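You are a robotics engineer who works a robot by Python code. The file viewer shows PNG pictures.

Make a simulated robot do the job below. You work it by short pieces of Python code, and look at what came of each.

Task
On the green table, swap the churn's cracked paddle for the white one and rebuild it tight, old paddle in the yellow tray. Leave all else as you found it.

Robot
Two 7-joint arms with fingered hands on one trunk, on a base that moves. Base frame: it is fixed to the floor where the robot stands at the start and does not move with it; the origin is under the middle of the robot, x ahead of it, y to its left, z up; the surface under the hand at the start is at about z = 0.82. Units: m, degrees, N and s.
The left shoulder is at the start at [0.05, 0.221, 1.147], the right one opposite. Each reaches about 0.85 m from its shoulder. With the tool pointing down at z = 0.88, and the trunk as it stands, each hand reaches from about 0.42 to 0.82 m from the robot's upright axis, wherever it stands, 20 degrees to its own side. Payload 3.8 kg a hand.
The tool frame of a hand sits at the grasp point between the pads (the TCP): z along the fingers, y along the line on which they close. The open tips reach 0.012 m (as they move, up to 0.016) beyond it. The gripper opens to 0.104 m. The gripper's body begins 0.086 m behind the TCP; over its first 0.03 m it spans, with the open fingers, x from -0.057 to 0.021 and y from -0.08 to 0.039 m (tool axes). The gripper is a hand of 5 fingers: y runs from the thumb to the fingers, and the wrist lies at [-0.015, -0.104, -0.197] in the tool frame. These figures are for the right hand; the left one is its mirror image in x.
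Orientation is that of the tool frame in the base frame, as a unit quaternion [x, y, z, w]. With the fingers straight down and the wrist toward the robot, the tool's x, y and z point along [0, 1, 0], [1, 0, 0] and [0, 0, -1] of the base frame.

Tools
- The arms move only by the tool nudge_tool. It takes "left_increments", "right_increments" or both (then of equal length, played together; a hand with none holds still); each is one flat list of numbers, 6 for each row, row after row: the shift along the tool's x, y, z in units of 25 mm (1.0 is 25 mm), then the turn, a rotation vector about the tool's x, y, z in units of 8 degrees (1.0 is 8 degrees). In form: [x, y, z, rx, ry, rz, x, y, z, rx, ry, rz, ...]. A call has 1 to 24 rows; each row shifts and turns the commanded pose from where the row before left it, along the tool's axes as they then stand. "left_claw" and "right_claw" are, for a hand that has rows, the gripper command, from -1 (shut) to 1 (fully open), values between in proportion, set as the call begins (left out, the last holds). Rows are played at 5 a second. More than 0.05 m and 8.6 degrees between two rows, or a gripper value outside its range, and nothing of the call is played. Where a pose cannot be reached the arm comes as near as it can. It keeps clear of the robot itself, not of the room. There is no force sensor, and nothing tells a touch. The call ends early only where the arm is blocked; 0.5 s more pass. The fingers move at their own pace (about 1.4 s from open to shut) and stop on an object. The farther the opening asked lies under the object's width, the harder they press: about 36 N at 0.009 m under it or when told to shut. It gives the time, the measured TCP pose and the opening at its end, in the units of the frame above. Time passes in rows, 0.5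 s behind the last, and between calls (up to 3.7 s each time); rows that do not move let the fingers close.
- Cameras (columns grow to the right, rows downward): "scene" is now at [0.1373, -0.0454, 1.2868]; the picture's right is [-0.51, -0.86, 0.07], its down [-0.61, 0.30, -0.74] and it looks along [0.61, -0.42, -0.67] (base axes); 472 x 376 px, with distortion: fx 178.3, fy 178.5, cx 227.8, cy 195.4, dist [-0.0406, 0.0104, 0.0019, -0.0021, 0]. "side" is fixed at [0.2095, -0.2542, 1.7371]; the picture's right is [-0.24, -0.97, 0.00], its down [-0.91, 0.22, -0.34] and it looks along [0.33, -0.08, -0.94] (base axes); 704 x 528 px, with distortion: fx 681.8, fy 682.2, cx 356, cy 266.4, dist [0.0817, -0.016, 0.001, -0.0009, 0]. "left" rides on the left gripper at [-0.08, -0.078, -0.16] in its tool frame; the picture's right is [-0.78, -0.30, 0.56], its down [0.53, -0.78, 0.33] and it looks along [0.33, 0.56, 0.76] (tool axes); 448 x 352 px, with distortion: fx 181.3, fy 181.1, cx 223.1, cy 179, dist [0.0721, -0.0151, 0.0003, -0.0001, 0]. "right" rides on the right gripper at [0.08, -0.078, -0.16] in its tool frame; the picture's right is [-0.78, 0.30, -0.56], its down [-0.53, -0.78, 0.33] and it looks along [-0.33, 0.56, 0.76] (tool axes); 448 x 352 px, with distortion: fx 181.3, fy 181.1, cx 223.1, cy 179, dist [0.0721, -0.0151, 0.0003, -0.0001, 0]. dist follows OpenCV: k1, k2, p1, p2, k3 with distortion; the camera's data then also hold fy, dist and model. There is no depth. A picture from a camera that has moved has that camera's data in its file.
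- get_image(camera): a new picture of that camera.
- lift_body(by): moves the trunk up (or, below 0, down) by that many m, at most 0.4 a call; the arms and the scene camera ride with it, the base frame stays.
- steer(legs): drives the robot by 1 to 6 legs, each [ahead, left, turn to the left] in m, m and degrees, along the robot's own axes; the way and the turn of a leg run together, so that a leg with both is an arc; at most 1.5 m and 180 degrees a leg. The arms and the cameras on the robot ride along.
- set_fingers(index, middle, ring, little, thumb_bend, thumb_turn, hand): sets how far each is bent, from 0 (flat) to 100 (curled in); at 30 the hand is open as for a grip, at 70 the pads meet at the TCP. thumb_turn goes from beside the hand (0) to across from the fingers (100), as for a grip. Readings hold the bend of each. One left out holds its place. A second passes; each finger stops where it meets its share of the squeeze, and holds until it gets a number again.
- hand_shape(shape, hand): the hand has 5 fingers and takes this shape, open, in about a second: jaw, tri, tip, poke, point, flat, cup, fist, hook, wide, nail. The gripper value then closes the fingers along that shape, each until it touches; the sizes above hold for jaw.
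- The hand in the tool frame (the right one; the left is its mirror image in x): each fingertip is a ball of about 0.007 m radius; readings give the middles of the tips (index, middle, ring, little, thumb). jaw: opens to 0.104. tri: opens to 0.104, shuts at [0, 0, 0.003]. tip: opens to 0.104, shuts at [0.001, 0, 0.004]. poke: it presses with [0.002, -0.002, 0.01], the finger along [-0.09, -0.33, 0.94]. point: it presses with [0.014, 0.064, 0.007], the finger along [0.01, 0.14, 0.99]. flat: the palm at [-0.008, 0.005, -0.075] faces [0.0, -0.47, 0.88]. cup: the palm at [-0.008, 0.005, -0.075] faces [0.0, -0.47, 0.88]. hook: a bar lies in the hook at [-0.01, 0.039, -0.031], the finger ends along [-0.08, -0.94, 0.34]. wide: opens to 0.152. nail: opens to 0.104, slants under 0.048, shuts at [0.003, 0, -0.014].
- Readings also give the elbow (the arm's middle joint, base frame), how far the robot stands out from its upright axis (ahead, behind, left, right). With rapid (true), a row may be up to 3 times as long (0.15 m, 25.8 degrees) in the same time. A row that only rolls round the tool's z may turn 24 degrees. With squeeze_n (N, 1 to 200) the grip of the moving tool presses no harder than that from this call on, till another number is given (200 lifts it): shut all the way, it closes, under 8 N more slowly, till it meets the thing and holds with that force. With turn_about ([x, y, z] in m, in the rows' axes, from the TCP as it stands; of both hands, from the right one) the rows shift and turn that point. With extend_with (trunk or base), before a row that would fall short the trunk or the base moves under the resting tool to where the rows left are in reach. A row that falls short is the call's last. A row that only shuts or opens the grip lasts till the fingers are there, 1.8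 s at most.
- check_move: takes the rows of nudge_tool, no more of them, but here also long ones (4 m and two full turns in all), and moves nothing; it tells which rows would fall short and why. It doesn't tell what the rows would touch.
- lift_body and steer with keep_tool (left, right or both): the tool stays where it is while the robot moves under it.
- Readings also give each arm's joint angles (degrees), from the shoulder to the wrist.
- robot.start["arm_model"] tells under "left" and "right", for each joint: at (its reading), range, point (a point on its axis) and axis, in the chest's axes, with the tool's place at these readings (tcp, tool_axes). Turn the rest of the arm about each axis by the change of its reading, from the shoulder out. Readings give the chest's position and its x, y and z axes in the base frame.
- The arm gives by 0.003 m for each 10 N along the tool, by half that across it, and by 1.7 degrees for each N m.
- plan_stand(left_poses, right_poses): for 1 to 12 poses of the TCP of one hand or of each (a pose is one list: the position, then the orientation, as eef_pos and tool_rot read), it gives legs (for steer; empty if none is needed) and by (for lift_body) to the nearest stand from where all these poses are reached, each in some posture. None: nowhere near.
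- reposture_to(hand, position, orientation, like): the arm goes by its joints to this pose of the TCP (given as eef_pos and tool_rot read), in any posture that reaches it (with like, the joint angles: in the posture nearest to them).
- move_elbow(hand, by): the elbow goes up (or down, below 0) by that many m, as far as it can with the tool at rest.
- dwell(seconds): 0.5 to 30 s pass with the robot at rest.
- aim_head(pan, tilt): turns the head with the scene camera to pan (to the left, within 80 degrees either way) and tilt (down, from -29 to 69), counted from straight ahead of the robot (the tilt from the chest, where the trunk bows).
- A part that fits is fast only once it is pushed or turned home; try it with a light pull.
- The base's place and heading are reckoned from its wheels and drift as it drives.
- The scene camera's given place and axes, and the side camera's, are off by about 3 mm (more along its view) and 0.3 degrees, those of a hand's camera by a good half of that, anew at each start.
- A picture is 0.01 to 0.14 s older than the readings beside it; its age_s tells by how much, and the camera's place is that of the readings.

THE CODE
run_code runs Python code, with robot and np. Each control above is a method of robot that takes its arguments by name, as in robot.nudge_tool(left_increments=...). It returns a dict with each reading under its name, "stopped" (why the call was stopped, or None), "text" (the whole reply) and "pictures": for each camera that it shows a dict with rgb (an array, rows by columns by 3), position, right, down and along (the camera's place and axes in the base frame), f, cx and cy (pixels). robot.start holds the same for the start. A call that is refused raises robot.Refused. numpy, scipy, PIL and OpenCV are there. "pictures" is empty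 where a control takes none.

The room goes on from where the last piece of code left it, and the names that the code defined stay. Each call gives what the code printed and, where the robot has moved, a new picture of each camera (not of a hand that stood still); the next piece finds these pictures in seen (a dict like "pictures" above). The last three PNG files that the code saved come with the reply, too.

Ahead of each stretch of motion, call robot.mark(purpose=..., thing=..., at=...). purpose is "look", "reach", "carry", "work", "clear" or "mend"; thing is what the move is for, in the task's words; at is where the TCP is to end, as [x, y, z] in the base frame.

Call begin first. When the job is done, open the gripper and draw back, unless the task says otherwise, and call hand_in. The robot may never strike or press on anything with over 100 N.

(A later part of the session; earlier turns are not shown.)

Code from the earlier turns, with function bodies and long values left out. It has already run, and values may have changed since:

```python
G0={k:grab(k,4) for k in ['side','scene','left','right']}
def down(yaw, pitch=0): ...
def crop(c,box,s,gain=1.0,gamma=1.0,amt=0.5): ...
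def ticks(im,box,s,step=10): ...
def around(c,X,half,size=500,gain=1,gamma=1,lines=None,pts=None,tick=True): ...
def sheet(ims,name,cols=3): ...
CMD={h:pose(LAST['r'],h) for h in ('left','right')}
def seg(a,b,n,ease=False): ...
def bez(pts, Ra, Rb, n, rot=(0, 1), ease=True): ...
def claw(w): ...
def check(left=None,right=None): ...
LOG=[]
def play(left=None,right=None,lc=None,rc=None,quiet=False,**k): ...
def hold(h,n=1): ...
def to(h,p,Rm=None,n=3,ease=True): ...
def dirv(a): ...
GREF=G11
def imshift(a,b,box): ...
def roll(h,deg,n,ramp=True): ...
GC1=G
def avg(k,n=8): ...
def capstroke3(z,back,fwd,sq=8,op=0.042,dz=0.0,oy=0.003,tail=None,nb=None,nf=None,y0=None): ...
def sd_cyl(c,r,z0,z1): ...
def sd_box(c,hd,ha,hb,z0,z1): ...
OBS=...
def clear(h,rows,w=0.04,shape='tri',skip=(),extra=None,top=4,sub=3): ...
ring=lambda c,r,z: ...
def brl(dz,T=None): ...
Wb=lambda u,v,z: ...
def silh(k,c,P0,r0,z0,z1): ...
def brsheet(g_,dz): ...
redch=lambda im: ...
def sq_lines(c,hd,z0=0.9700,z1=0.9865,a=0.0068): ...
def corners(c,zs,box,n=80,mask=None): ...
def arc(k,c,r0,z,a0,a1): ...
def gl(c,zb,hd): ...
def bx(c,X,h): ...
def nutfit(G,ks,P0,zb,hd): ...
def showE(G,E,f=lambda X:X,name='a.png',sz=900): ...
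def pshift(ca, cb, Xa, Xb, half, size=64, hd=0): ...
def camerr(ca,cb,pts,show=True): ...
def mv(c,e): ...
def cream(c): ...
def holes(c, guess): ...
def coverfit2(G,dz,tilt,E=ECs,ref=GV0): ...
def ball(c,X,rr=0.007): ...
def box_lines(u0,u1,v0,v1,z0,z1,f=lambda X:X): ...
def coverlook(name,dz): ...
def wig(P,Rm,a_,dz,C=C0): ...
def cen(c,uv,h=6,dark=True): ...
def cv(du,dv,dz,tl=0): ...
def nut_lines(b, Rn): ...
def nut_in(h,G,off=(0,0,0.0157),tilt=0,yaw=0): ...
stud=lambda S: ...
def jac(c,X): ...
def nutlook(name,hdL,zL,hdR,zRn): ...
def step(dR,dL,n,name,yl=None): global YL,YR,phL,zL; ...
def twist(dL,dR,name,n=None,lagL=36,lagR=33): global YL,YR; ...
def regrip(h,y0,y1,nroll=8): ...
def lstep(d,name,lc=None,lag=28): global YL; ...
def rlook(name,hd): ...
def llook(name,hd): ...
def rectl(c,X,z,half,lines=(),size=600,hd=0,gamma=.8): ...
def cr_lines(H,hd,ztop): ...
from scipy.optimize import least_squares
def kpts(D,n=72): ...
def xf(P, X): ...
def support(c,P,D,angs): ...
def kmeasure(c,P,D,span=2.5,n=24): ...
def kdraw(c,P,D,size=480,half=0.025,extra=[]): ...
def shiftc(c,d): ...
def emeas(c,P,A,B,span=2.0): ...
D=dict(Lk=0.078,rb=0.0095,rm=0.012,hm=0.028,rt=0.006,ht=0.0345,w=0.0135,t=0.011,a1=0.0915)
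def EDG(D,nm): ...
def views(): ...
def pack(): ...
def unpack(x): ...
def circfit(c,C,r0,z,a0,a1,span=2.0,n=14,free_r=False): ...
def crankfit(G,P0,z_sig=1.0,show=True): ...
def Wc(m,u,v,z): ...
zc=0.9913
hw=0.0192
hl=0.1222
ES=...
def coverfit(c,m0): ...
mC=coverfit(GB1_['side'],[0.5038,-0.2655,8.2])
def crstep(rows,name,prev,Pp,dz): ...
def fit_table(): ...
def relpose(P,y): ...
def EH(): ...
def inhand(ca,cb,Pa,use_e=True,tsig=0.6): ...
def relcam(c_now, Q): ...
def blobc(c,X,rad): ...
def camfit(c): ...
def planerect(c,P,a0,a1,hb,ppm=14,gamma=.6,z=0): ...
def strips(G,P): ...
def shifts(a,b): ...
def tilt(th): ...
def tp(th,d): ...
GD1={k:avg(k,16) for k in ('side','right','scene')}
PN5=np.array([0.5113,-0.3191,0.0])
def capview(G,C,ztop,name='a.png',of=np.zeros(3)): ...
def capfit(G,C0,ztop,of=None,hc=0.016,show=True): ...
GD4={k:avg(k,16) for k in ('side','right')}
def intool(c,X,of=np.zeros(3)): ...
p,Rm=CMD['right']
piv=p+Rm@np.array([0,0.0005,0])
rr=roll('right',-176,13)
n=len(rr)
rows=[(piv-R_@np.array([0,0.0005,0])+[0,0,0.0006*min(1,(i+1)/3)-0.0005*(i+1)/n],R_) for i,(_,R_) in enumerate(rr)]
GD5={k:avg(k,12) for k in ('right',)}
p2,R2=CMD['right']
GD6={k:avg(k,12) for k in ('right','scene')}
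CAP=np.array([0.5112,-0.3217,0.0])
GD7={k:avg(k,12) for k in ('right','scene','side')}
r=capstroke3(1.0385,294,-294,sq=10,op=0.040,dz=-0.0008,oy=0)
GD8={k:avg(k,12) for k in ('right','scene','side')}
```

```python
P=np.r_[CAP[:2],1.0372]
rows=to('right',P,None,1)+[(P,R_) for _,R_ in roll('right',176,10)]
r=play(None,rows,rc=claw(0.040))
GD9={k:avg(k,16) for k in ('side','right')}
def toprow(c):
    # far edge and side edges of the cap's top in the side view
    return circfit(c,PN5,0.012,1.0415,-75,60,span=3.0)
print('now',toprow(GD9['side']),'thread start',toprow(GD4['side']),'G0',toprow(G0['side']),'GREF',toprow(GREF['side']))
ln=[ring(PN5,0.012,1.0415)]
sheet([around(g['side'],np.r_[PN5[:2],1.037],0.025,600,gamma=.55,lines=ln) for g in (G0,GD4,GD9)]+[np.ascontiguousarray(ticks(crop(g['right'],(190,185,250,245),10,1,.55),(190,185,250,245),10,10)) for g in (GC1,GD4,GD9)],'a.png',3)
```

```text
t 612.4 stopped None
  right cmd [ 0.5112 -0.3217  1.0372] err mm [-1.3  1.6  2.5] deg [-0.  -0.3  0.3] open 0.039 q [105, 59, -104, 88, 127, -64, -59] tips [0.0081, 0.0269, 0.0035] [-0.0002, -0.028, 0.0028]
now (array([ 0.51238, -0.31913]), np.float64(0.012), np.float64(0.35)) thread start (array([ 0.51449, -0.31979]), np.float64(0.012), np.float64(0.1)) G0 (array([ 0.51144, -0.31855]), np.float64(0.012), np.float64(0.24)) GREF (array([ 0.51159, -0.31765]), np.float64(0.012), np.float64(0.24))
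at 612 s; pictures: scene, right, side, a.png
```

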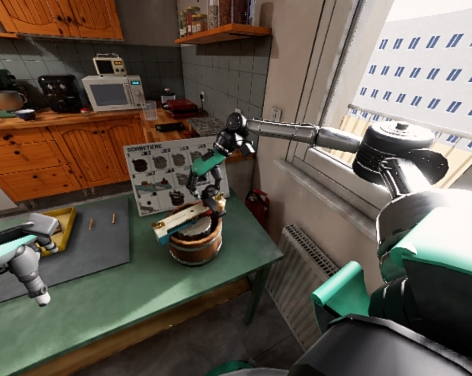

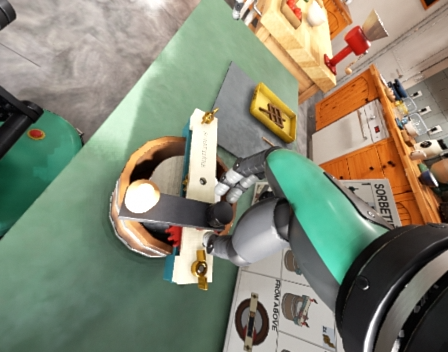

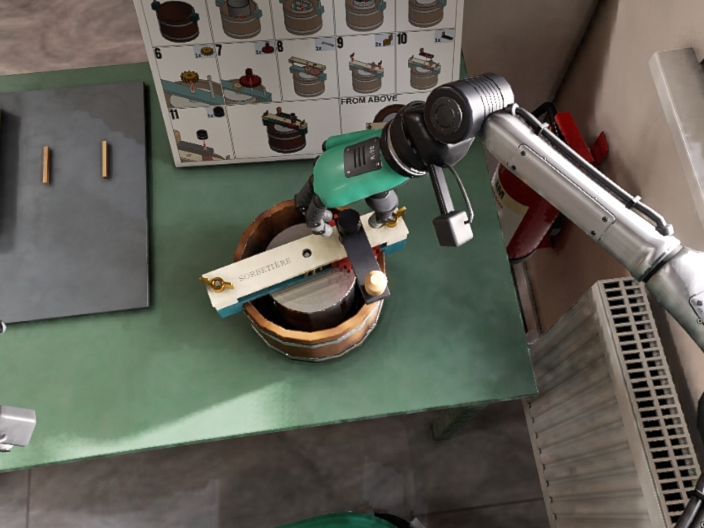

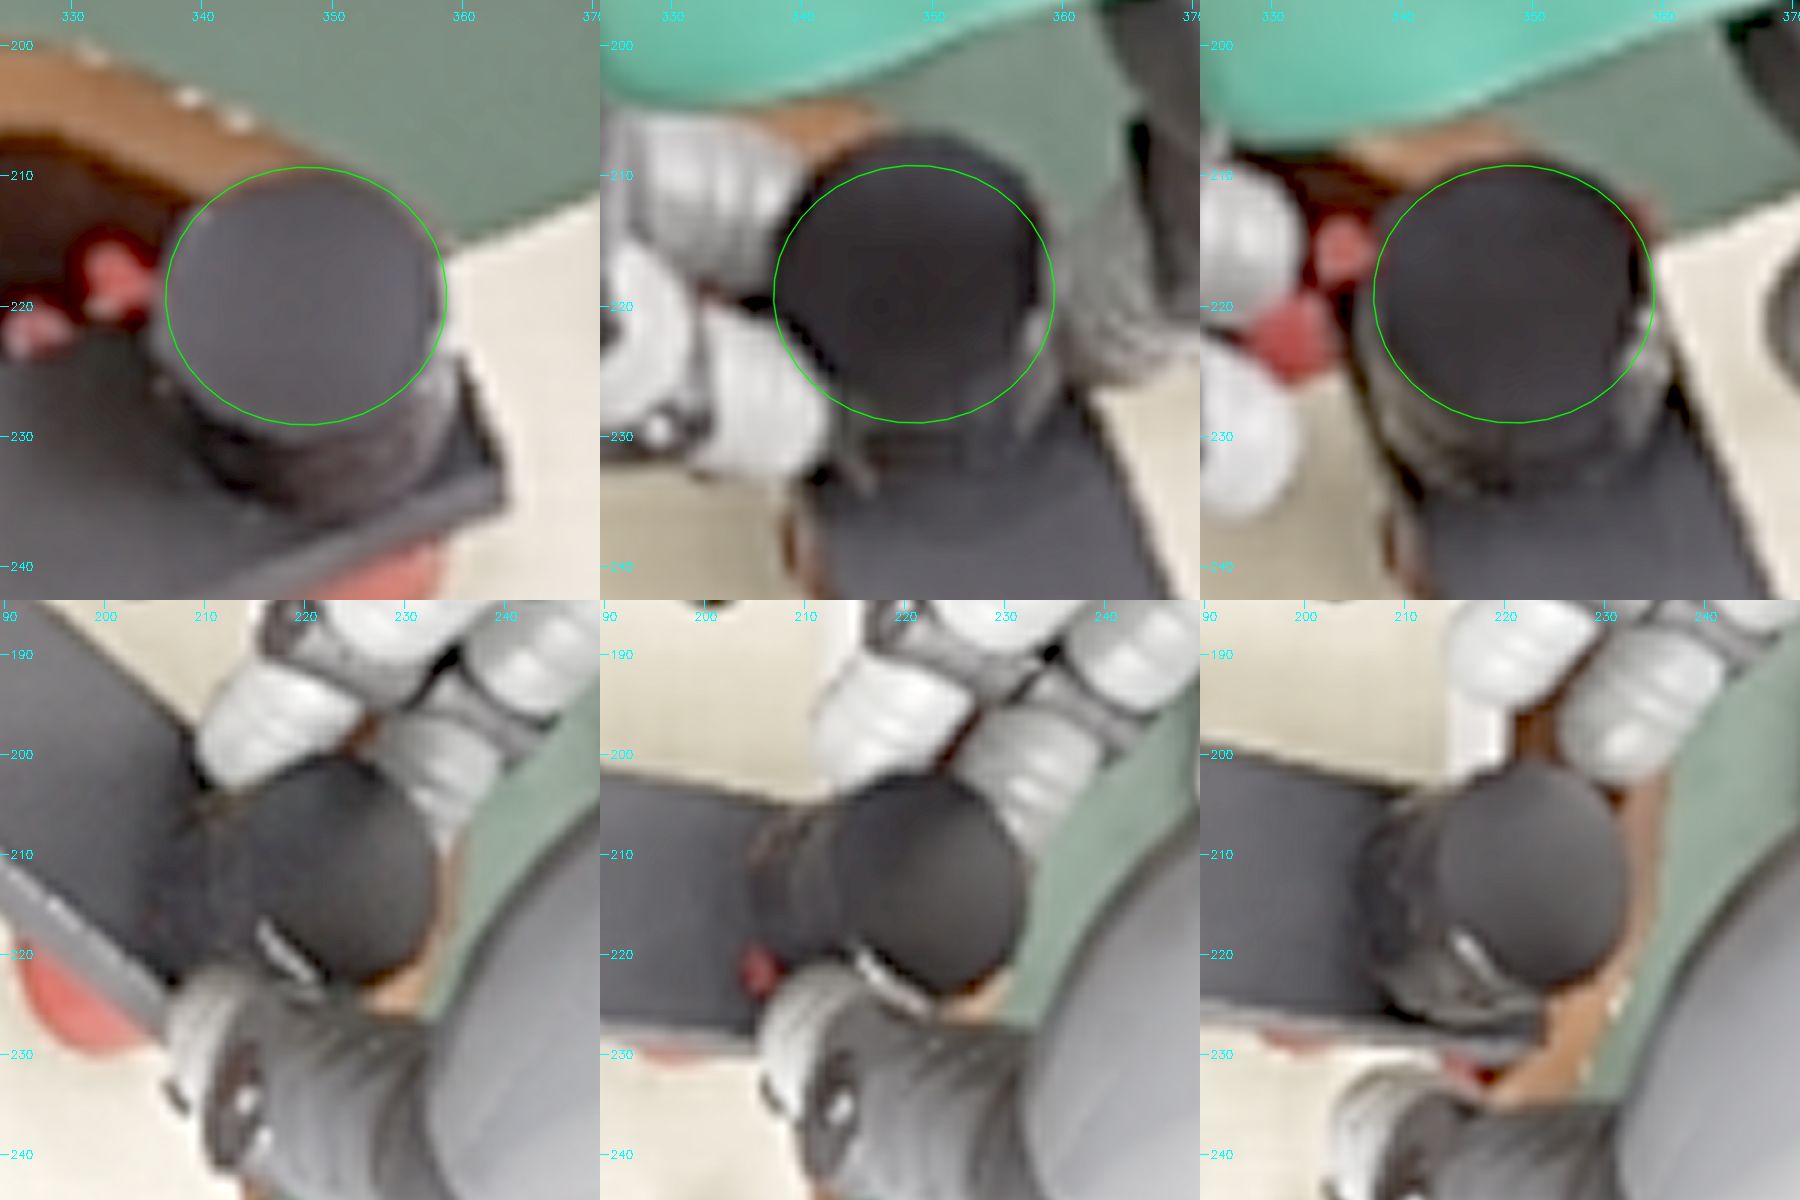

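```python
r=capstroke3(1.0362,118,-140,sq=24,op=0.040,dz=-0.0004,oy=0,nb=7,nf=10)
print(LOG[-1][4].round(2))
GE1={k:avg(k,12) for k in ('side','right')}
def hv(gs): sheet([np.ascontiguousarray(ticks(crop(g['right'],(190,185,250,245),10,1,.55),(190,185,250,245),10,10)) for g in gs],'a.png',3)
hv((GD4,GE1))
```

```text
back err [-2.1  1.2  3. ] grip [-1.3  1.4  0.8] [0.0088, 0.012, 0.0048] [-0.0098, 0.013, 0.0044] [-0.0002, -0.0193, 0.0034] 616.6
t 619.1 stopped None
  right cmd [ 0.5112 -0.3217  1.0358] err mm [-3.9  5.1  0.1] deg [0.5 0.3 0.4] open 0.012 q [121, 62, -124, 100, 121, -46, -33] tips [0.008, 0.0091, 0.0031] [-0.0014, -0.0171, 0.0022]
[[0.008, 0.0091, 0.0031], [-0.0107, 0.0162, 0.0051], [-0.0249, -0.0045, -0.0655], [-0.037, -0.005, -0.0709], [-0.0014, -0.0171, 0.0022]]
[0.46 0.34 0.39]
at 619 s; pictures: scene, right, side, a.png
```

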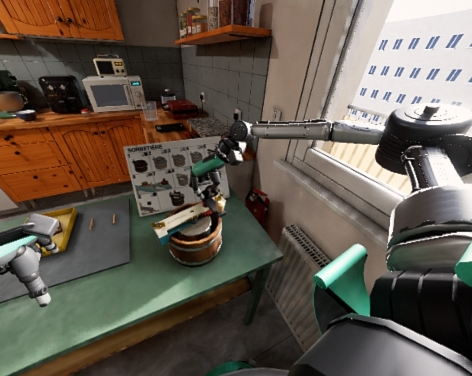

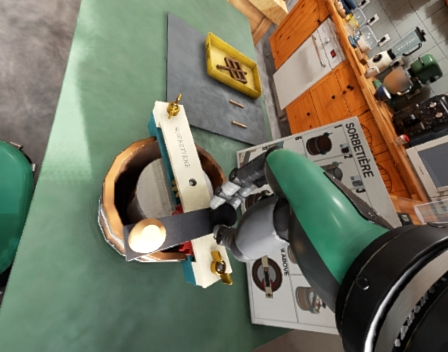

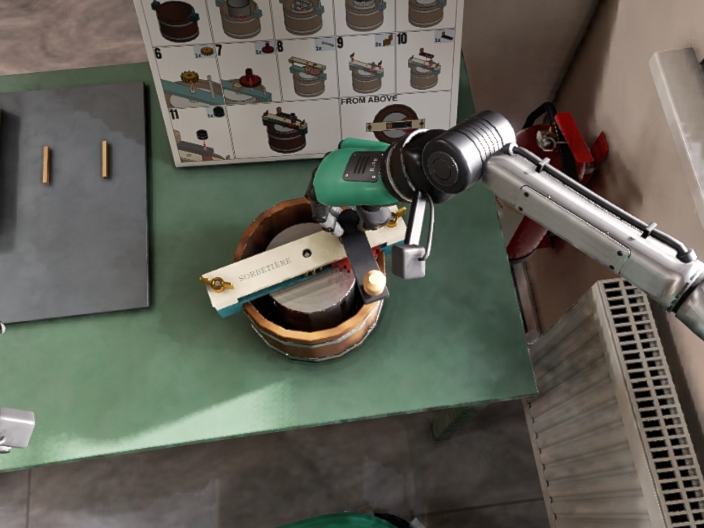

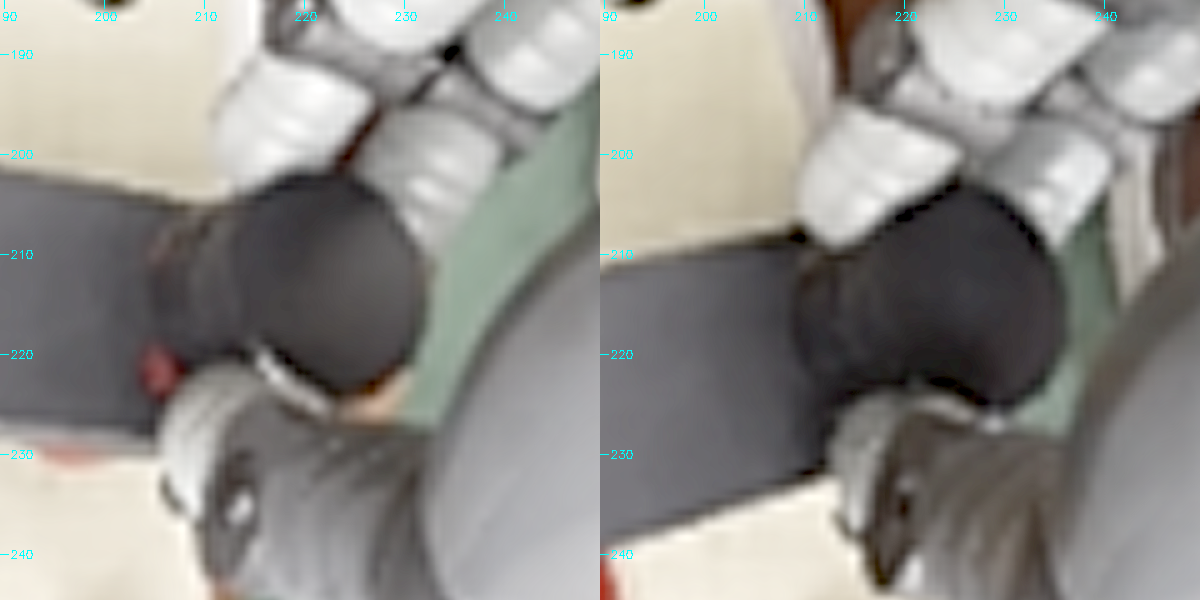

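```python
CAP=np.array([0.5114,-0.3214,0.0])
P=np.r_[CAP[:2],1.0358]
rows=[(P,CMD['right'][1])]*2+[(P,down(y)) for y in (66,82,96)]
r=play(None,rows,rc=claw(0.036))
GE2={k:avg(k,16) for k in ('side','right')}
r=play(None,hold('right'),rc=-1,squeeze_n=34); print(r['right_fingertips'])
GE3={k:avg(k,12) for k in ('side','right')}
r=play(None,[(P,down(y)) for y in (92,85,78,72)]); print(r['right_fingertips'],LOG[-1][4].round(2))
GE4={k:avg(k,12) for k in ('side','right')}
hv((GE2,GE3,GE4))
print('cap',toprow(GE2['side']))
for nm,box in (('nutL',(205,272,240,310)),('text',(245,258,295,285)),('tubfront',(280,335,350,365))):
    try: print(nm,imshift(GD1['side']['rgb'],GE4['side']['rgb'],box))
    except Exception as e: print(nm,'fail')
```

```text
t 622.0 stopped None
  right cmd [ 0.5114 -0.3214  1.0358] err mm [0.  2.8 2.8] deg [ 0.  -0.2  0.2] open 0.0379 q [109, 51, -113, 78, 138, -72, -81] tips [0.0091, 0.0246, 0.004] [0.0, -0.0263, 0.0028]
t 623.5 stopped None
  right cmd [ 0.5114 -0.3214  1.0358] err mm [-0.2  3.   2.4] deg [ 0.  -0.2  0.2] open 0.0201 q [109, 51, -113, 78, 138, -72, -80] tips [0.0088, 0.0122, 0.0042] [0.0007, -0.0203, 0.0017]
[[0.0088, 0.0122, 0.0042], [-0.0085, 0.013, 0.003], [-0.0249, -0.0067, -0.0567], [-0.036, -0.0071, -0.0625], [0.0007, -0.0203, 0.0017]]
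t 624.8 stopped None
  right cmd [ 0.5114 -0.3214  1.0358] err mm [-0.3  2.7  2.8] deg [-0.  -0.1  0.2] open 0.0119 q [113, 59, -116, 91, 129, -56, -54] tips [0.0105, 0.0094, 0.0029] [-0.0046, -0.0182, 0.0023]
[[0.0105, 0.0094, 0.0029], [-0.0104, 0.013, 0.0043], [-0.0245, -0.0055, -0.0643], [-0.0368, -0.0058, -0.0703], [-0.0046, -0.0182, 0.0023]] [-0.02 -0.11  0.17]
cap (array([ 0.51238, -0.31993]), np.float64(0.012), np.float64(0.5))
nutL (array([ 0.77, -0.68], dtype=float32), 0.993)
text (array([ 0.6 , -0.23], dtype=float32), 0.964)
tubfront (array([ 0.55, -0.4 ], dtype=float32), 0.925)
at 625 s; pictures: scene, right, side, a.png
```

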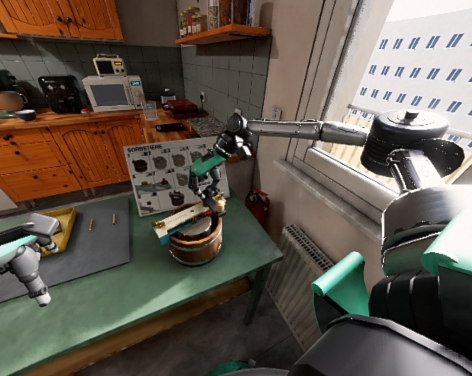

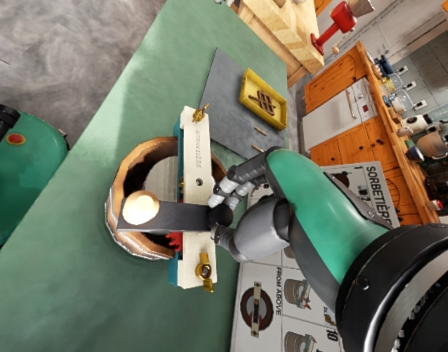

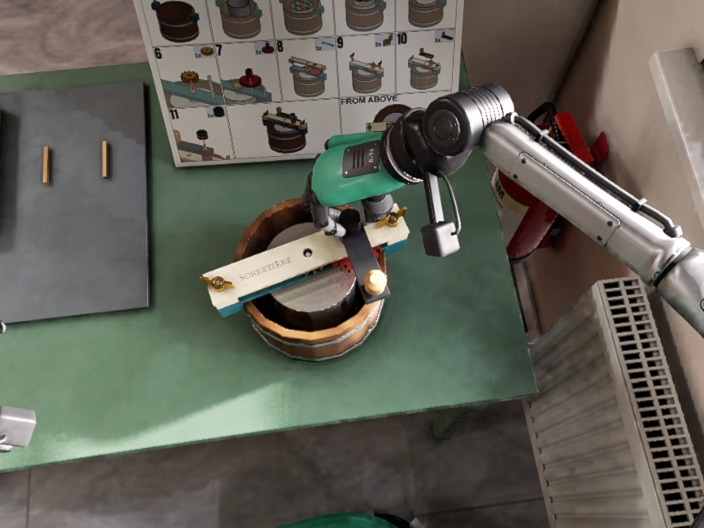

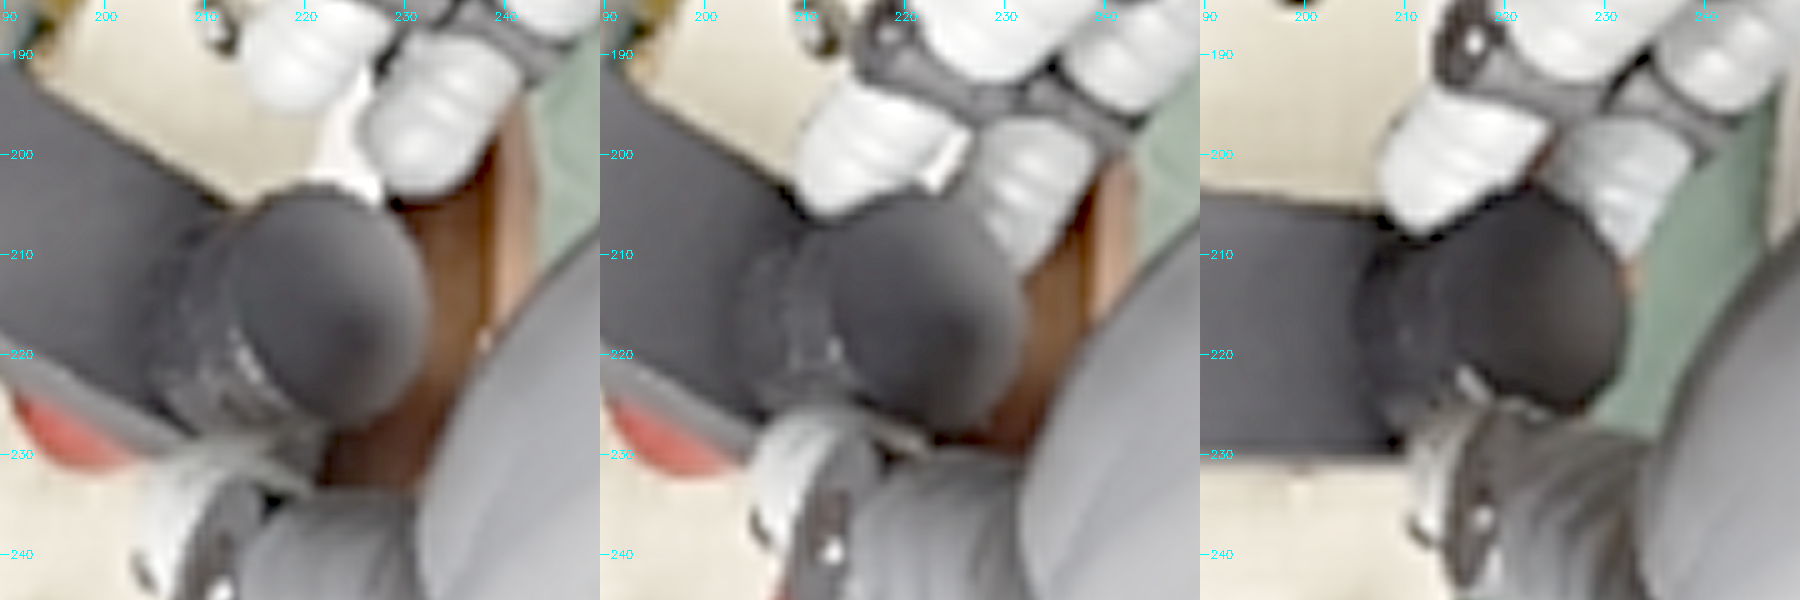

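```python
r=play(None,[(P,down(y)) for y in (67,60,54,50)]); print(r['right_fingertips'],LOG[-1][4].round(2))
GE5={k:avg(k,12) for k in ('side','right')}
hv((GE3,GE4,GE5))
for nm,box in (('nutL',(205,272,240,310)),('tubfront',(280,335,350,365)),('knob',(360,268,392,302))):
    try: print(nm,imshift(GE4['side']['rgb'],GE5['side']['rgb'],box))
    except Exception as e: print(nm,'fail')
```

```text
t 626.1 stopped None
  right cmd [ 0.5114 -0.3214  1.0358] err mm [0.  1.5 3.6] deg [ 0.1 -0.4  0.6] open 0.0107 q [120, 64, -122, 102, 113, -45, -23] tips [0.0119, 0.007, 0.0021] [-0.0073, -0.0166, 0.0013]
[[0.0119, 0.007, 0.0021], [-0.0075, 0.014, 0.0044], [-0.0251, -0.0035, -0.0656], [-0.0376, -0.0051, -0.0711], [-0.0073, -0.0166, 0.0013]] [ 0.1  -0.4   0.59]
nutL (array([-0.01,  0.03], dtype=float32), 1.0)
tubfront (array([ 0.08, -0.04], dtype=float32), 0.999)
knob (array([-1.48,  1.5 ], dtype=float32), 0.875)
at 626 s; pictures: scene, right, side, a.png
```

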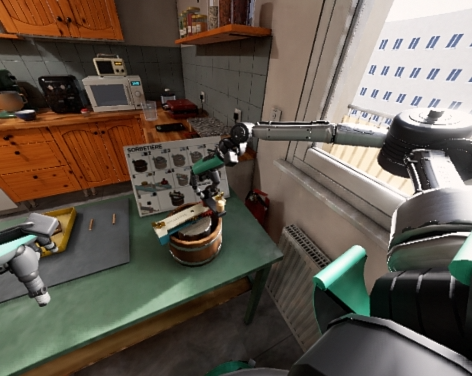

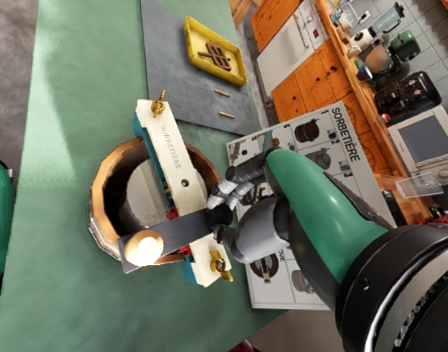

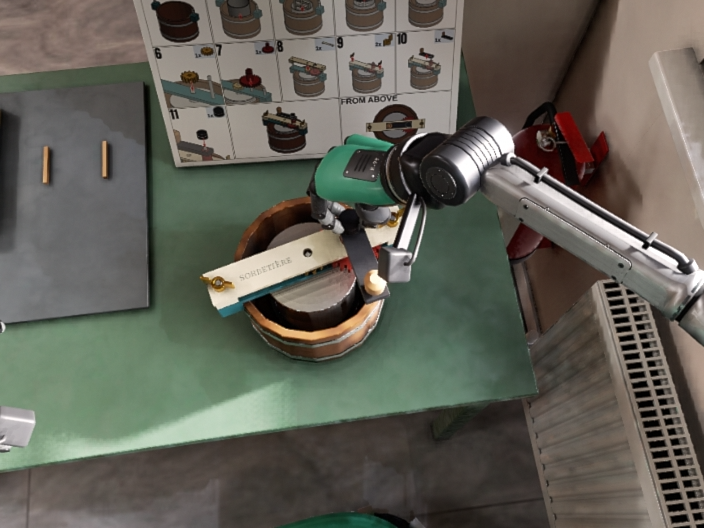

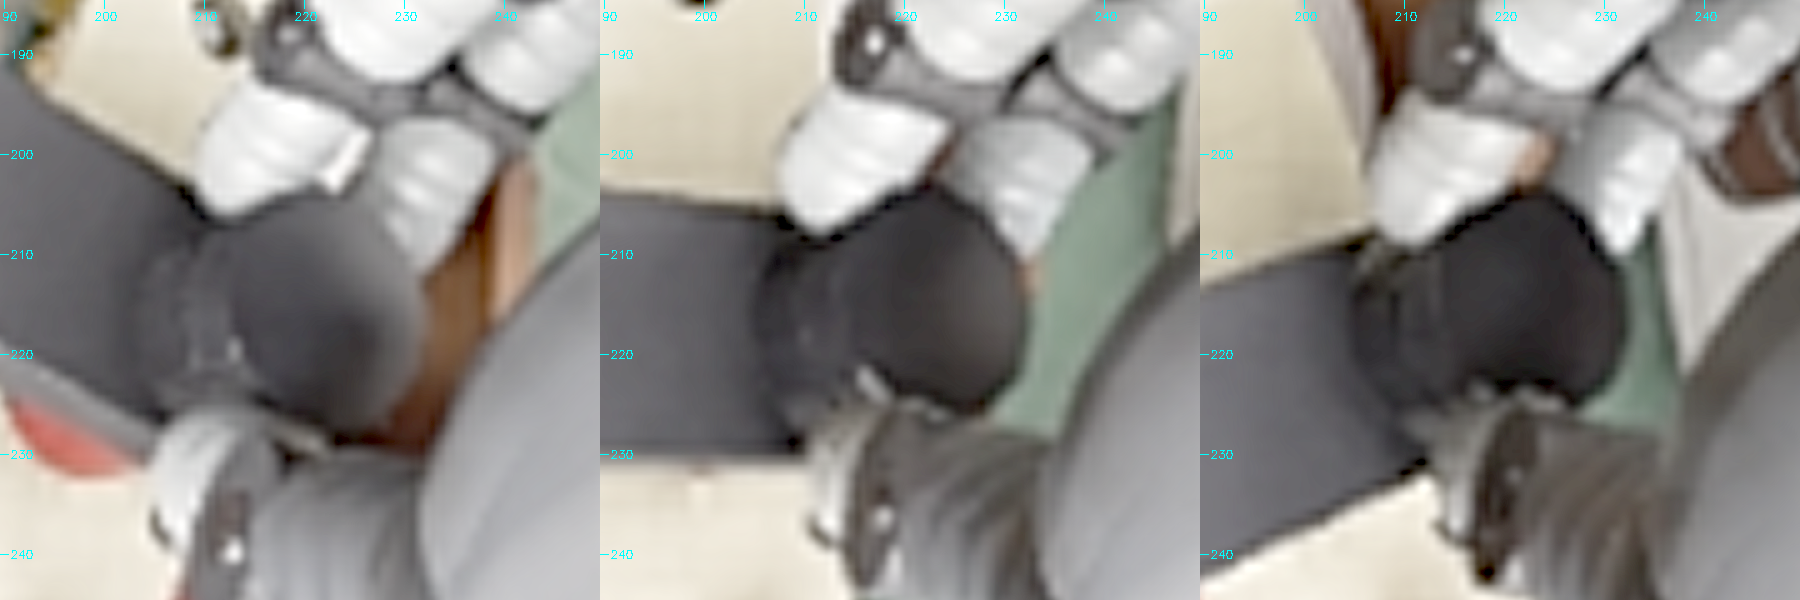

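```python
r=play(None,[(P,down(y)) for y in (45,37,29,22,17)]); print(r['right_fingertips'],LOG[-1][4].round(2))
GE6={k:avg(k,12) for k in ('side','right')}
hv((GE4,GE5,GE6))
for nm,box in (('nutL',(205,272,240,310)),('tubfront',(280,335,350,365))):
    try: print(nm,imshift(GE4['side']['rgb'],GE6['side']['rgb'],box))
    except Exception as e: print(nm,'fail')
```

```text
t 627.6 stopped None
  right cmd [ 0.5114 -0.3214  1.0358] err mm [ 3.1 -4.5  0.7] deg [-0.5 -0.3  0.1] open 0.0102 q [124, 65, -124, 114, 77, -48, 37] tips [0.0102, 0.0133, 0.0032] [-0.0073, -0.0127, 0.0006]
[[0.0102, 0.0133, 0.0032], [-0.0108, 0.0038, 0.0003], [-0.0251, -0.0035, -0.0656], [-0.0376, -0.0051, -0.0711], [-0.0073, -0.0127, 0.0006]] [-0.53 -0.32  0.09]
nutL (array([-0.62, -0.09], dtype=float32), 0.993)
tubfront (array([-0.06,  0.93], dtype=float32), 0.988)
at 628 s; pictures: scene, right, side, a.png
```

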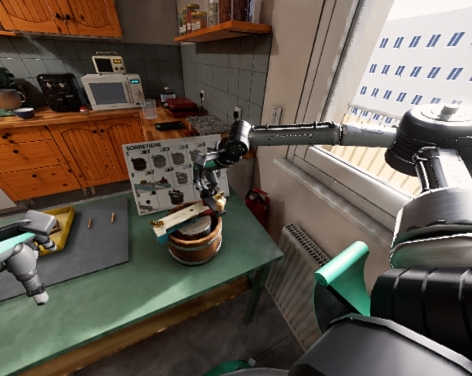

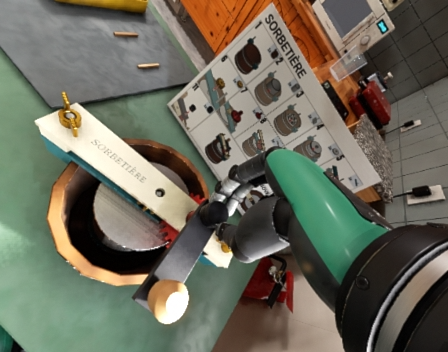

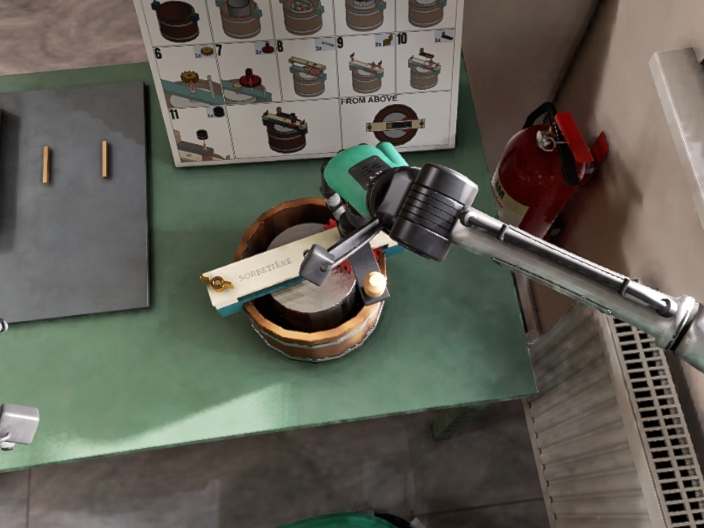

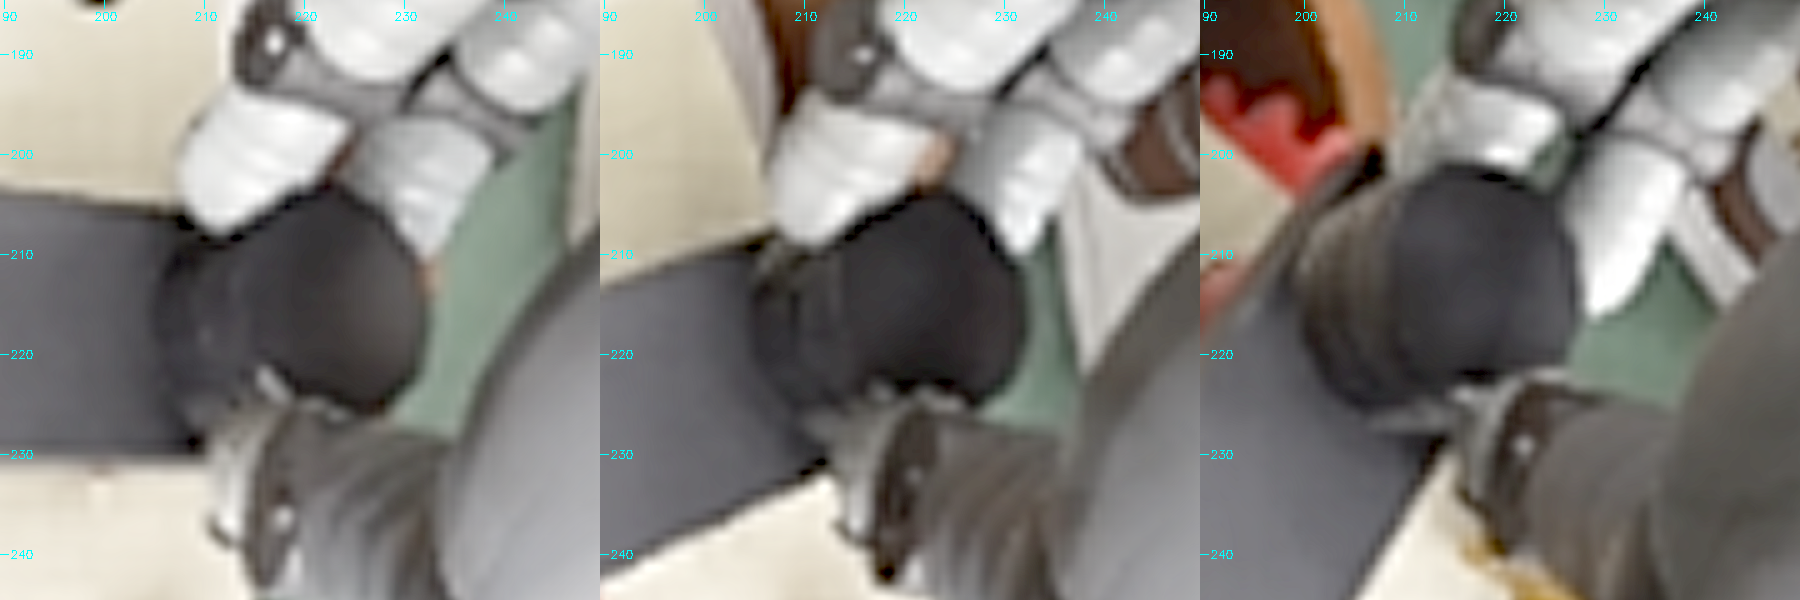

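```python
KN=PN5+0.080*dirv(185.5)
Pk=np.r_[KN[:2],1.074]+[0.0003,-0.0022,0.0]
robot.mark(purpose='reach',thing='crank knob',at=[KN[0],KN[1],1.048])
p,Rm=CMD['right']
rows=[(p,Rm),(p,Rm),(p+[0,0,0.006],Rm),(p+[0,0,0.018],down(19))]
rows+=bez([rows[-1][0],p+[0,0,0.05],Pk+[0.015,0,0.018],Pk],down(19),down(60),9)
OBS['cap']=sd_cyl(PN5,0.0125,1.024,1.042)
clear('right',rows[3:],0.042,'tri',top=4)
r=play(None,rows,rc=claw(0.042))
GE7={k:avg(k,16) for k in ('side','right','scene')}
mC2=coverfit(GE7['side'],mC) if False else None
for nm,box in (('nutL',(205,272,240,310)),('text',(245,258,295,285)),('nutR',(378,203,408,240)),('tubfront',(280,335,350,365))):
    try: print(nm,imshift(GD1['side']['rgb'],GE7['side']['rgb'],box))
    except Exception as e: print(nm,'fail')
Pcr=np.r_[PN5[:2],1.0235,185.5,4,0]
sheet([kdraw(GE7['side'],Pcr,D,640,0.04),kdraw(GE7['right'],Pcr,D,640,0.04),around(GE7['scene'],np.r_[0.49,-0.32,1.024],0.08,640,gamma=.6)],'a.png',3)
```

```text
right clear: [('cap', 10, 'finger', 0.0), ('knob', 13, 'thumb', 9.0), ('crank', 17, 'thumb', 0.0), ('pin', 23, 'thumb', 0.0)]
t 632.1 stopped None
  right cmd [ 0.432 -0.329  1.074] err mm [-0.7  2.   2.4] deg [-0.3 -0.4  0.2] open 0.0434 q [125, 78, -116, 116, 114, -57, -28] tips [0.0091, 0.0279, 0.0045] [-0.0004, -0.0292, 0.0014]
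nutL (array([-0.49, -0.74], dtype=float32), 0.98)
text (array([0.56, 0.6 ], dtype=float32), 0.968)
nutR (array([-15.33,  18.09], dtype=float32), 0.34)
tubfront (array([0.07, 1.19], dtype=float32), 0.97)
at 632 s; pictures: scene, right, side, a.png
```

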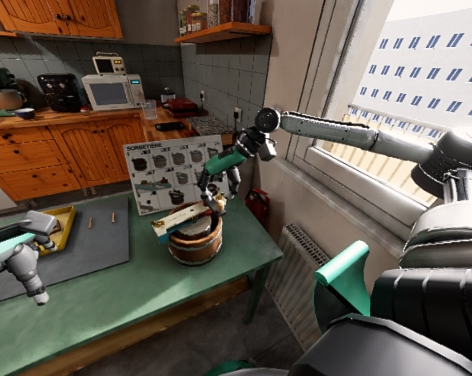

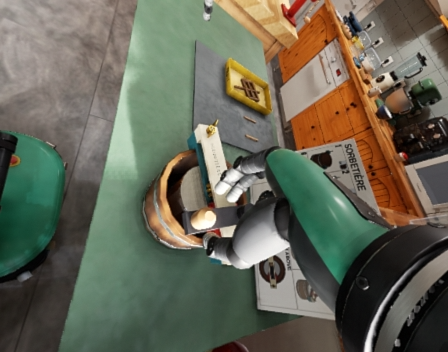

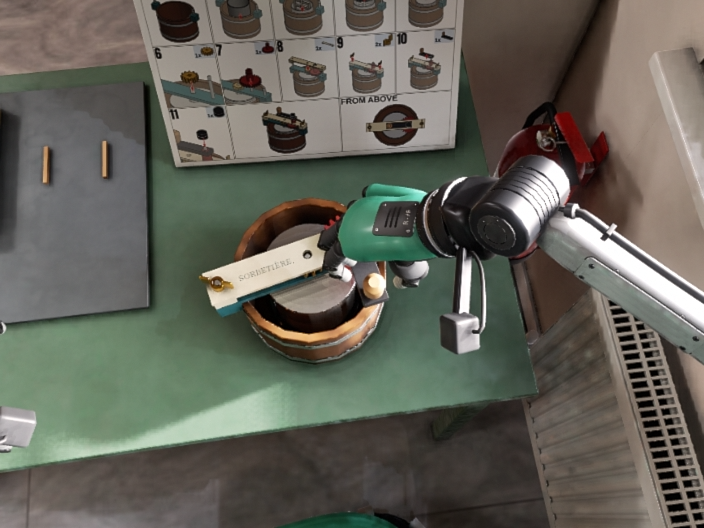

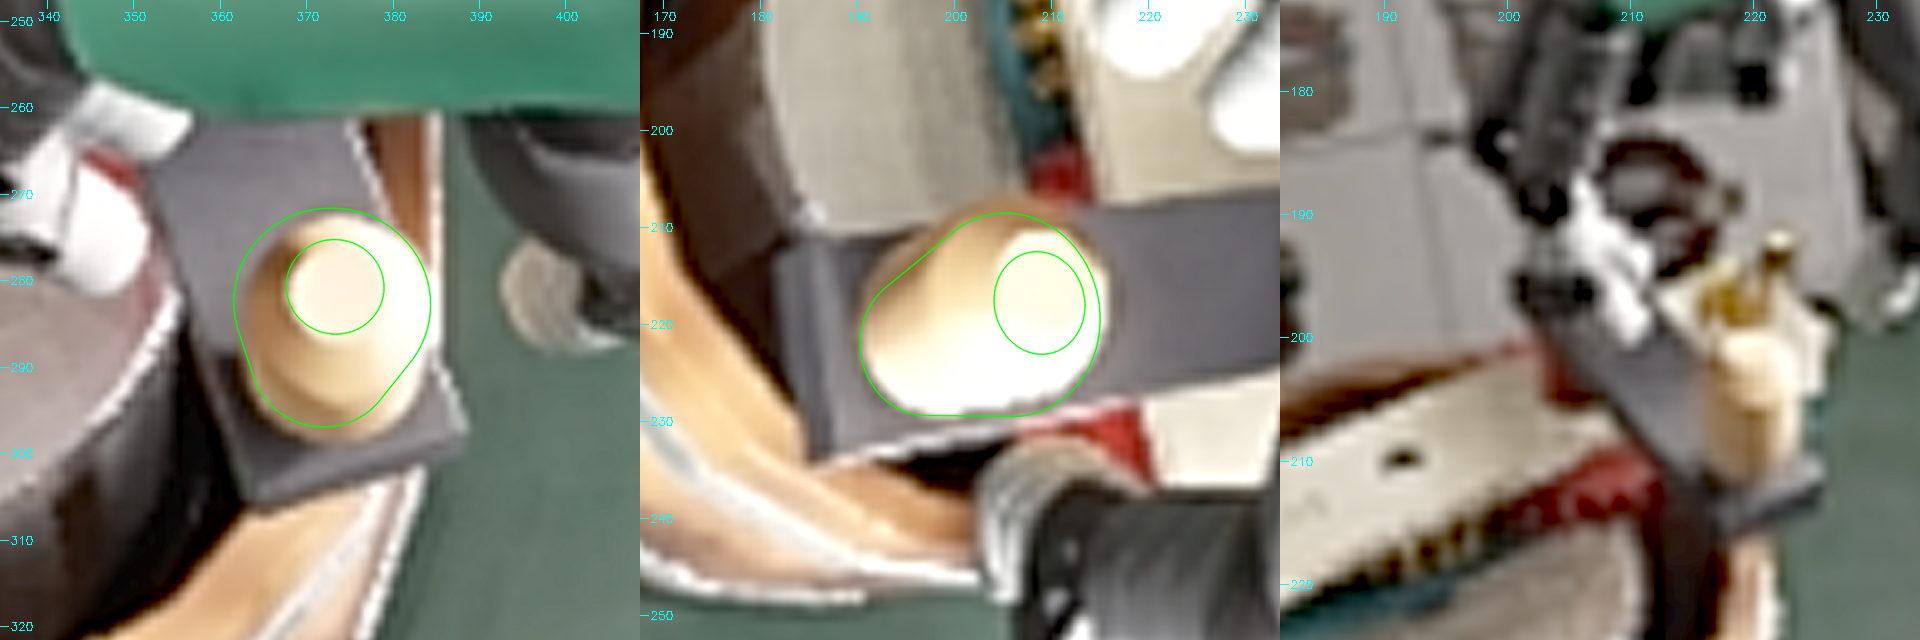

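```python
ES_old=ES
ES=[((-.09,hw,zc),(-.06,hw,zc)),((-.055,hw,zc),(-.025,hw,zc)),((-.02,hw,zc),(.015,hw,zc)),((-hl,-.015,zc),(-hl,.0,zc)),((-.09,-hw,0.9825),(-.05,-hw,0.9825)),((-.045,-hw,0.9825),(-.005,-hw,0.9825))]
ma=coverfit(GD1['side'],mC); mb=coverfit(GE7['side'],mC); ES=ES_old
PN6=PN5+Wc(mb,0.054,0,0)-Wc(ma,0.054,0,0); print(PN6.round(4))
x=np.r_[Pcr[:2]*1e3,2.0]
for it in range(3):
    Q=np.r_[x[:2]/1e3,1.0235,185.8,x[2],0]; Ms=[kmeasure(GE7[k],Q,D,2.5) for k in('side','right')]
    def res(y):
        Q=np.r_[y[:2]/1e3,1.0235,185.8,y[2],0]; o=[]
        for k,M in zip(('side','right'),Ms):
            a=support(GE7[k],Q,D,M[0])[0]-M[1]; o.append((a-np.median(a))*(1 if k=='side' else .3))
        return np.concatenate(o)
    x=least_squares(res,x,loss='soft_l1',f_scale=.25).x
Q=np.r_[x[:2]/1e3,1.0235,185.8,x[2],0]; KN=xf(Q,[0.0785,0,0.027])[0]; print(x.round(1),KN.round(4),'radius',np.linalg.norm((KN-PN6)[:2]).round(4),np.degrees(np.arctan2(*(KN-PN6)[1::-1])).round(1)%360)
```

```text
cover [ 0.5039 -0.2658  8.4485] [ 0.51  0.55  0.26  0.   -0.61 -0.69]
cover [ 0.502  -0.2662  6.9545] [ 0.5   0.51  0.27  0.   -0.58 -0.68]
[ 0.508  -0.3197  0.    ]
[ 507.8 -319.2    1.5] [ 0.429  -0.3272  1.0484] radius 0.0794 185.4
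at 632 s; pictures: none, as the robot has not moved
```

```python
EO=np.array([0.0005,-0.0022,0.0]); zk=1.0475
def kp(hd): return (np.r_[(PN6+0.0792*dirv(hd))[:2],zk]+EO,down(60+hd-185.4))
r=play(None,seg(CMD['right'],kp(185.4),4,True),quiet=True)
r=play(None,hold('right'),rc=-1,squeeze_n=8); print(r['right_fingertips'])
robot.mark(purpose='work',thing='crank',at=kp(98.5)[0].tolist())
r=play(None,[kp(h) for h in (183,178,172,166,162)]); print(r['right_fingertips'])
GE8={k:avg(k,12) for k in ('side','right')}
for nm,box in (('nutL',(205,272,240,310)),('tubfront',(280,335,350,365))):
    try: print(nm,imshift(GE7['side']['rgb'],GE8['side']['rgb'],box))
    except Exception as e: print(nm,'fail')
Xc=Wc(mb,0,0,0.985)
sheet([around(g['side'],Xc,0.05,640,gamma=.6) for g in (GE7,GE8)]+[around(GE8['right'],Xc,0.08,640,gamma=.6)],'a.png',3)
```

```text
t 635.3 stopped None
  right cmd [ 0.4297 -0.3293  1.0475] err mm [-0.5  2.   0.9] deg [-0.2 -0.4  0.2] open 0.0163 q [122, 79, -117, 117, 112, -54, -29] tips [0.0091, 0.0124, 0.004] [0.0001, -0.0188, 0.0034]
[[0.0091, 0.0124, 0.004], [-0.0089, 0.0131, 0.0032], [-0.0256, -0.0072, -0.06], [-0.0367, -0.0084, -0.0653], [0.0001, -0.0188, 0.0034]]
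t 636.7 stopped None
  right cmd [ 0.4332 -0.2974  1.0475] err mm [-1.5  0.9  3.2] deg [-0.4  0.1  0.3] open 0.0167 q [125, 76, -120, 127, 87, -50, 15] tips [0.0083, 0.0116, 0.003] [0.0001, -0.0188, 0.0034]
[[0.0083, 0.0116, 0.003], [-0.0085, 0.0133, 0.0035], [-0.0251, -0.0046, -0.0652], [-0.0374, -0.0058, -0.0698], [0.0001, -0.0188, 0.0034]]
nutL (array([-0.09,  0.07], dtype=float32), 0.993)
tubfront (array([-0.2 ,  0.03], dtype=float32), 0.979)
at 637 s; pictures: scene, right, side, a.png
```

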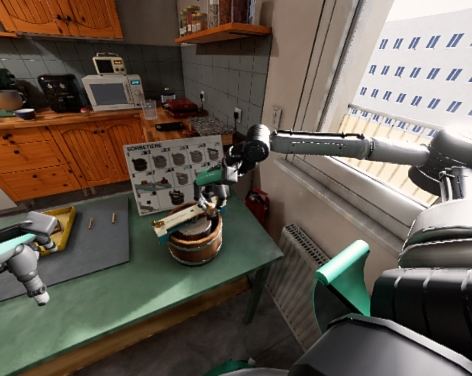

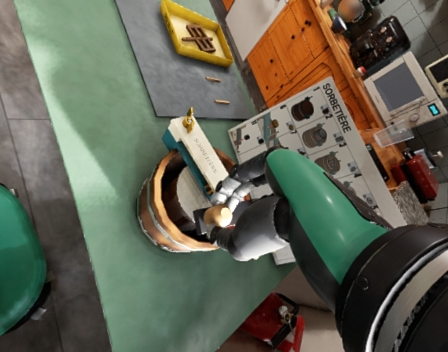

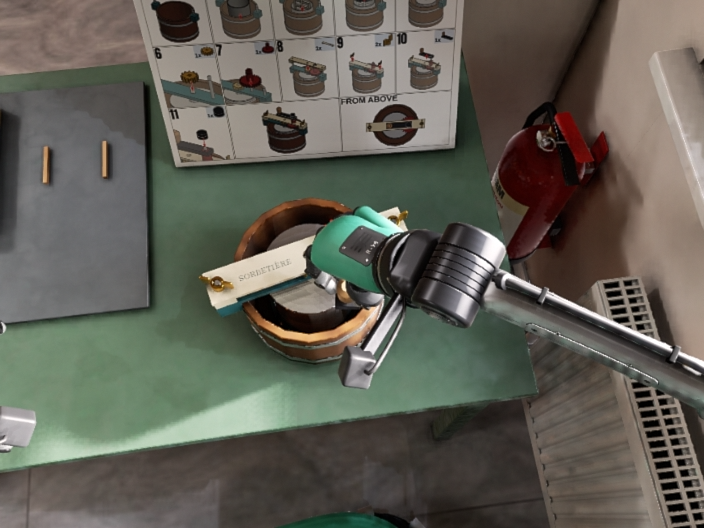

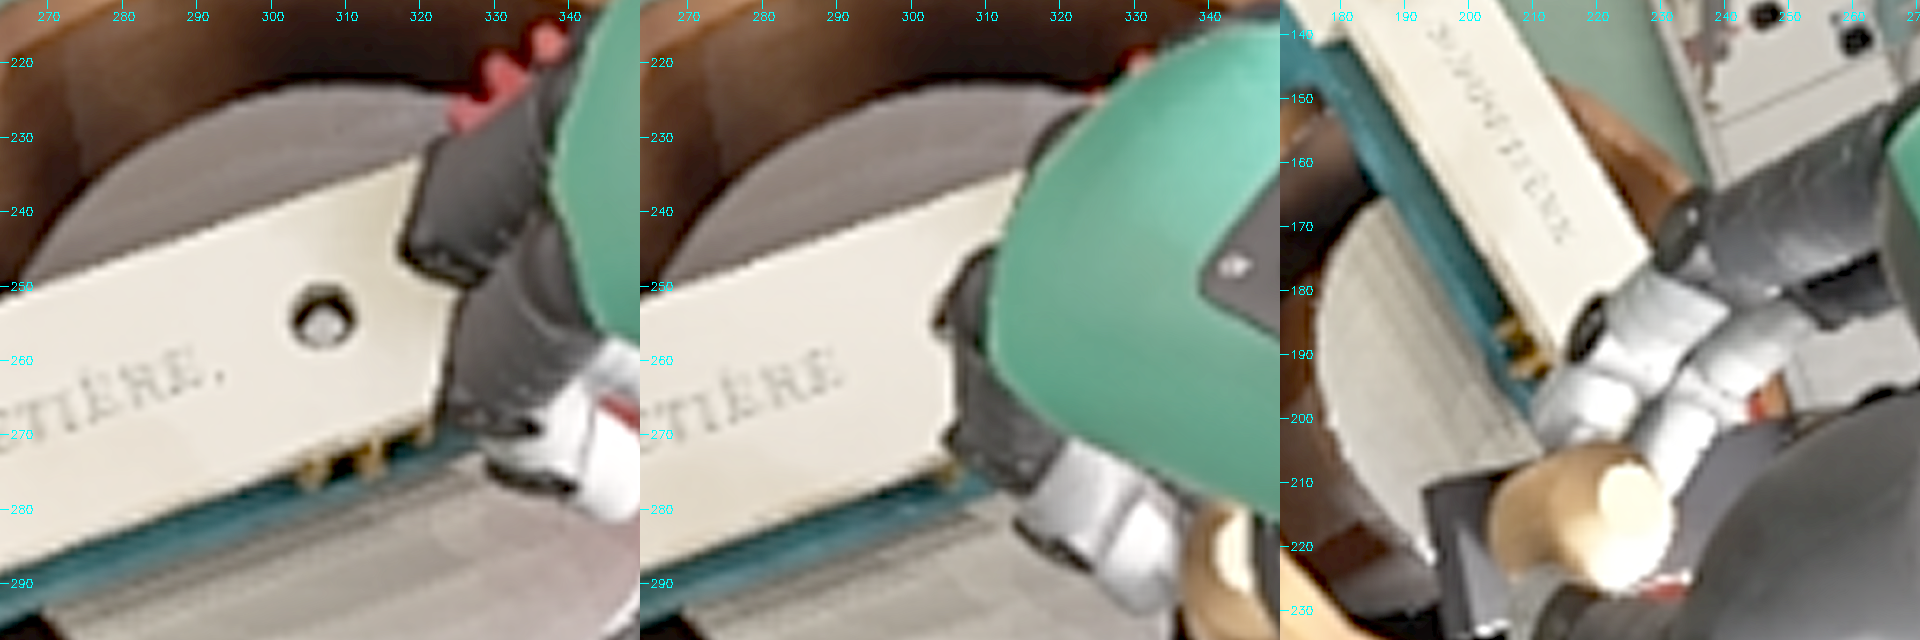

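```python
zk=1.0482
hs=[159,153,146,139,132,125,118,111,105,101,98.8]
r=play(None,[kp(h) for h in hs]); print(r['right_fingertips'])
GE9={k:avg(k,12) for k in ('side','right','scene')}
p,Rm=CMD['right']; Pf=np.array([0.36,-0.45,1.09])
rowsF=[(p,Rm),(p+[0,0,0.003],Rm),(p+[0,0,0.013],Rm),(p+[0,0,0.03],Rm)]
rowsF+=bez([rowsF[-1][0],p+[0,0,0.07],[0.42,-0.33,1.12],Pf],Rm,down(15),14,rot=(0.15,1))
OBS['crank']=sd_box(PN6+0.039*dirv(98.5),98.5,0.053,0.014,1.005,1.026); OBS['knob']=sd_cyl(PN6+0.079*dirv(98.5),0.0135,1.015,1.058); OBS['cap']=sd_cyl(PN6,0.0125,1.024,1.042)
clear('right',rowsF[2:],0.06,'tri',top=4); clear('right',rowsF[3:],0.104,'tri',top=4); check(None,rowsF)
```

```text
t 639.4 stopped None
  right cmd [ 0.4964 -0.2436  1.0482] err mm [-1.2  1.9  2.8] deg [ 0.1 -0.4  0. ] open 0.0169 q [120, 42, -116, 116, 67, -81, 102] tips [0.0094, 0.0132, 0.0036] [0.0002, -0.0192, 0.0036]
[[0.0094, 0.0132, 0.0036], [-0.0085, 0.0133, 0.0035], [-0.0251, -0.0046, -0.0652], [-0.0374, -0.0058, -0.0698], [0.0002, -0.0192, 0.0036]]
right clear: [('knob', 14, 'thumb', 0.0), ('crank', 26, 'finger', 0.0), ('cap', 38, 'finger', 0.0), ('hub', 46, 'finger', 0.0)]
right clear: [('knob', 39, 'thumb', 0.0), ('cap', 47, 'finger', 0.0), ('crank', 49, 'finger', 0.0), ('hub', 58, 'finger', 0.0)]
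{'right_increments': (18, np.float64(28.5), np.float64(3.5))}
every row is in reach
right fingertips at the last pose, as now bent (base frame): [[0.369, -0.437, 1.088], [0.374, -0.453, 1.088], [0.361, -0.474, 1.157], [0.363, -0.486, 1.162], [0.341, -0.453, 1.089]]
at 639 s; pictures: scene, right, side
```

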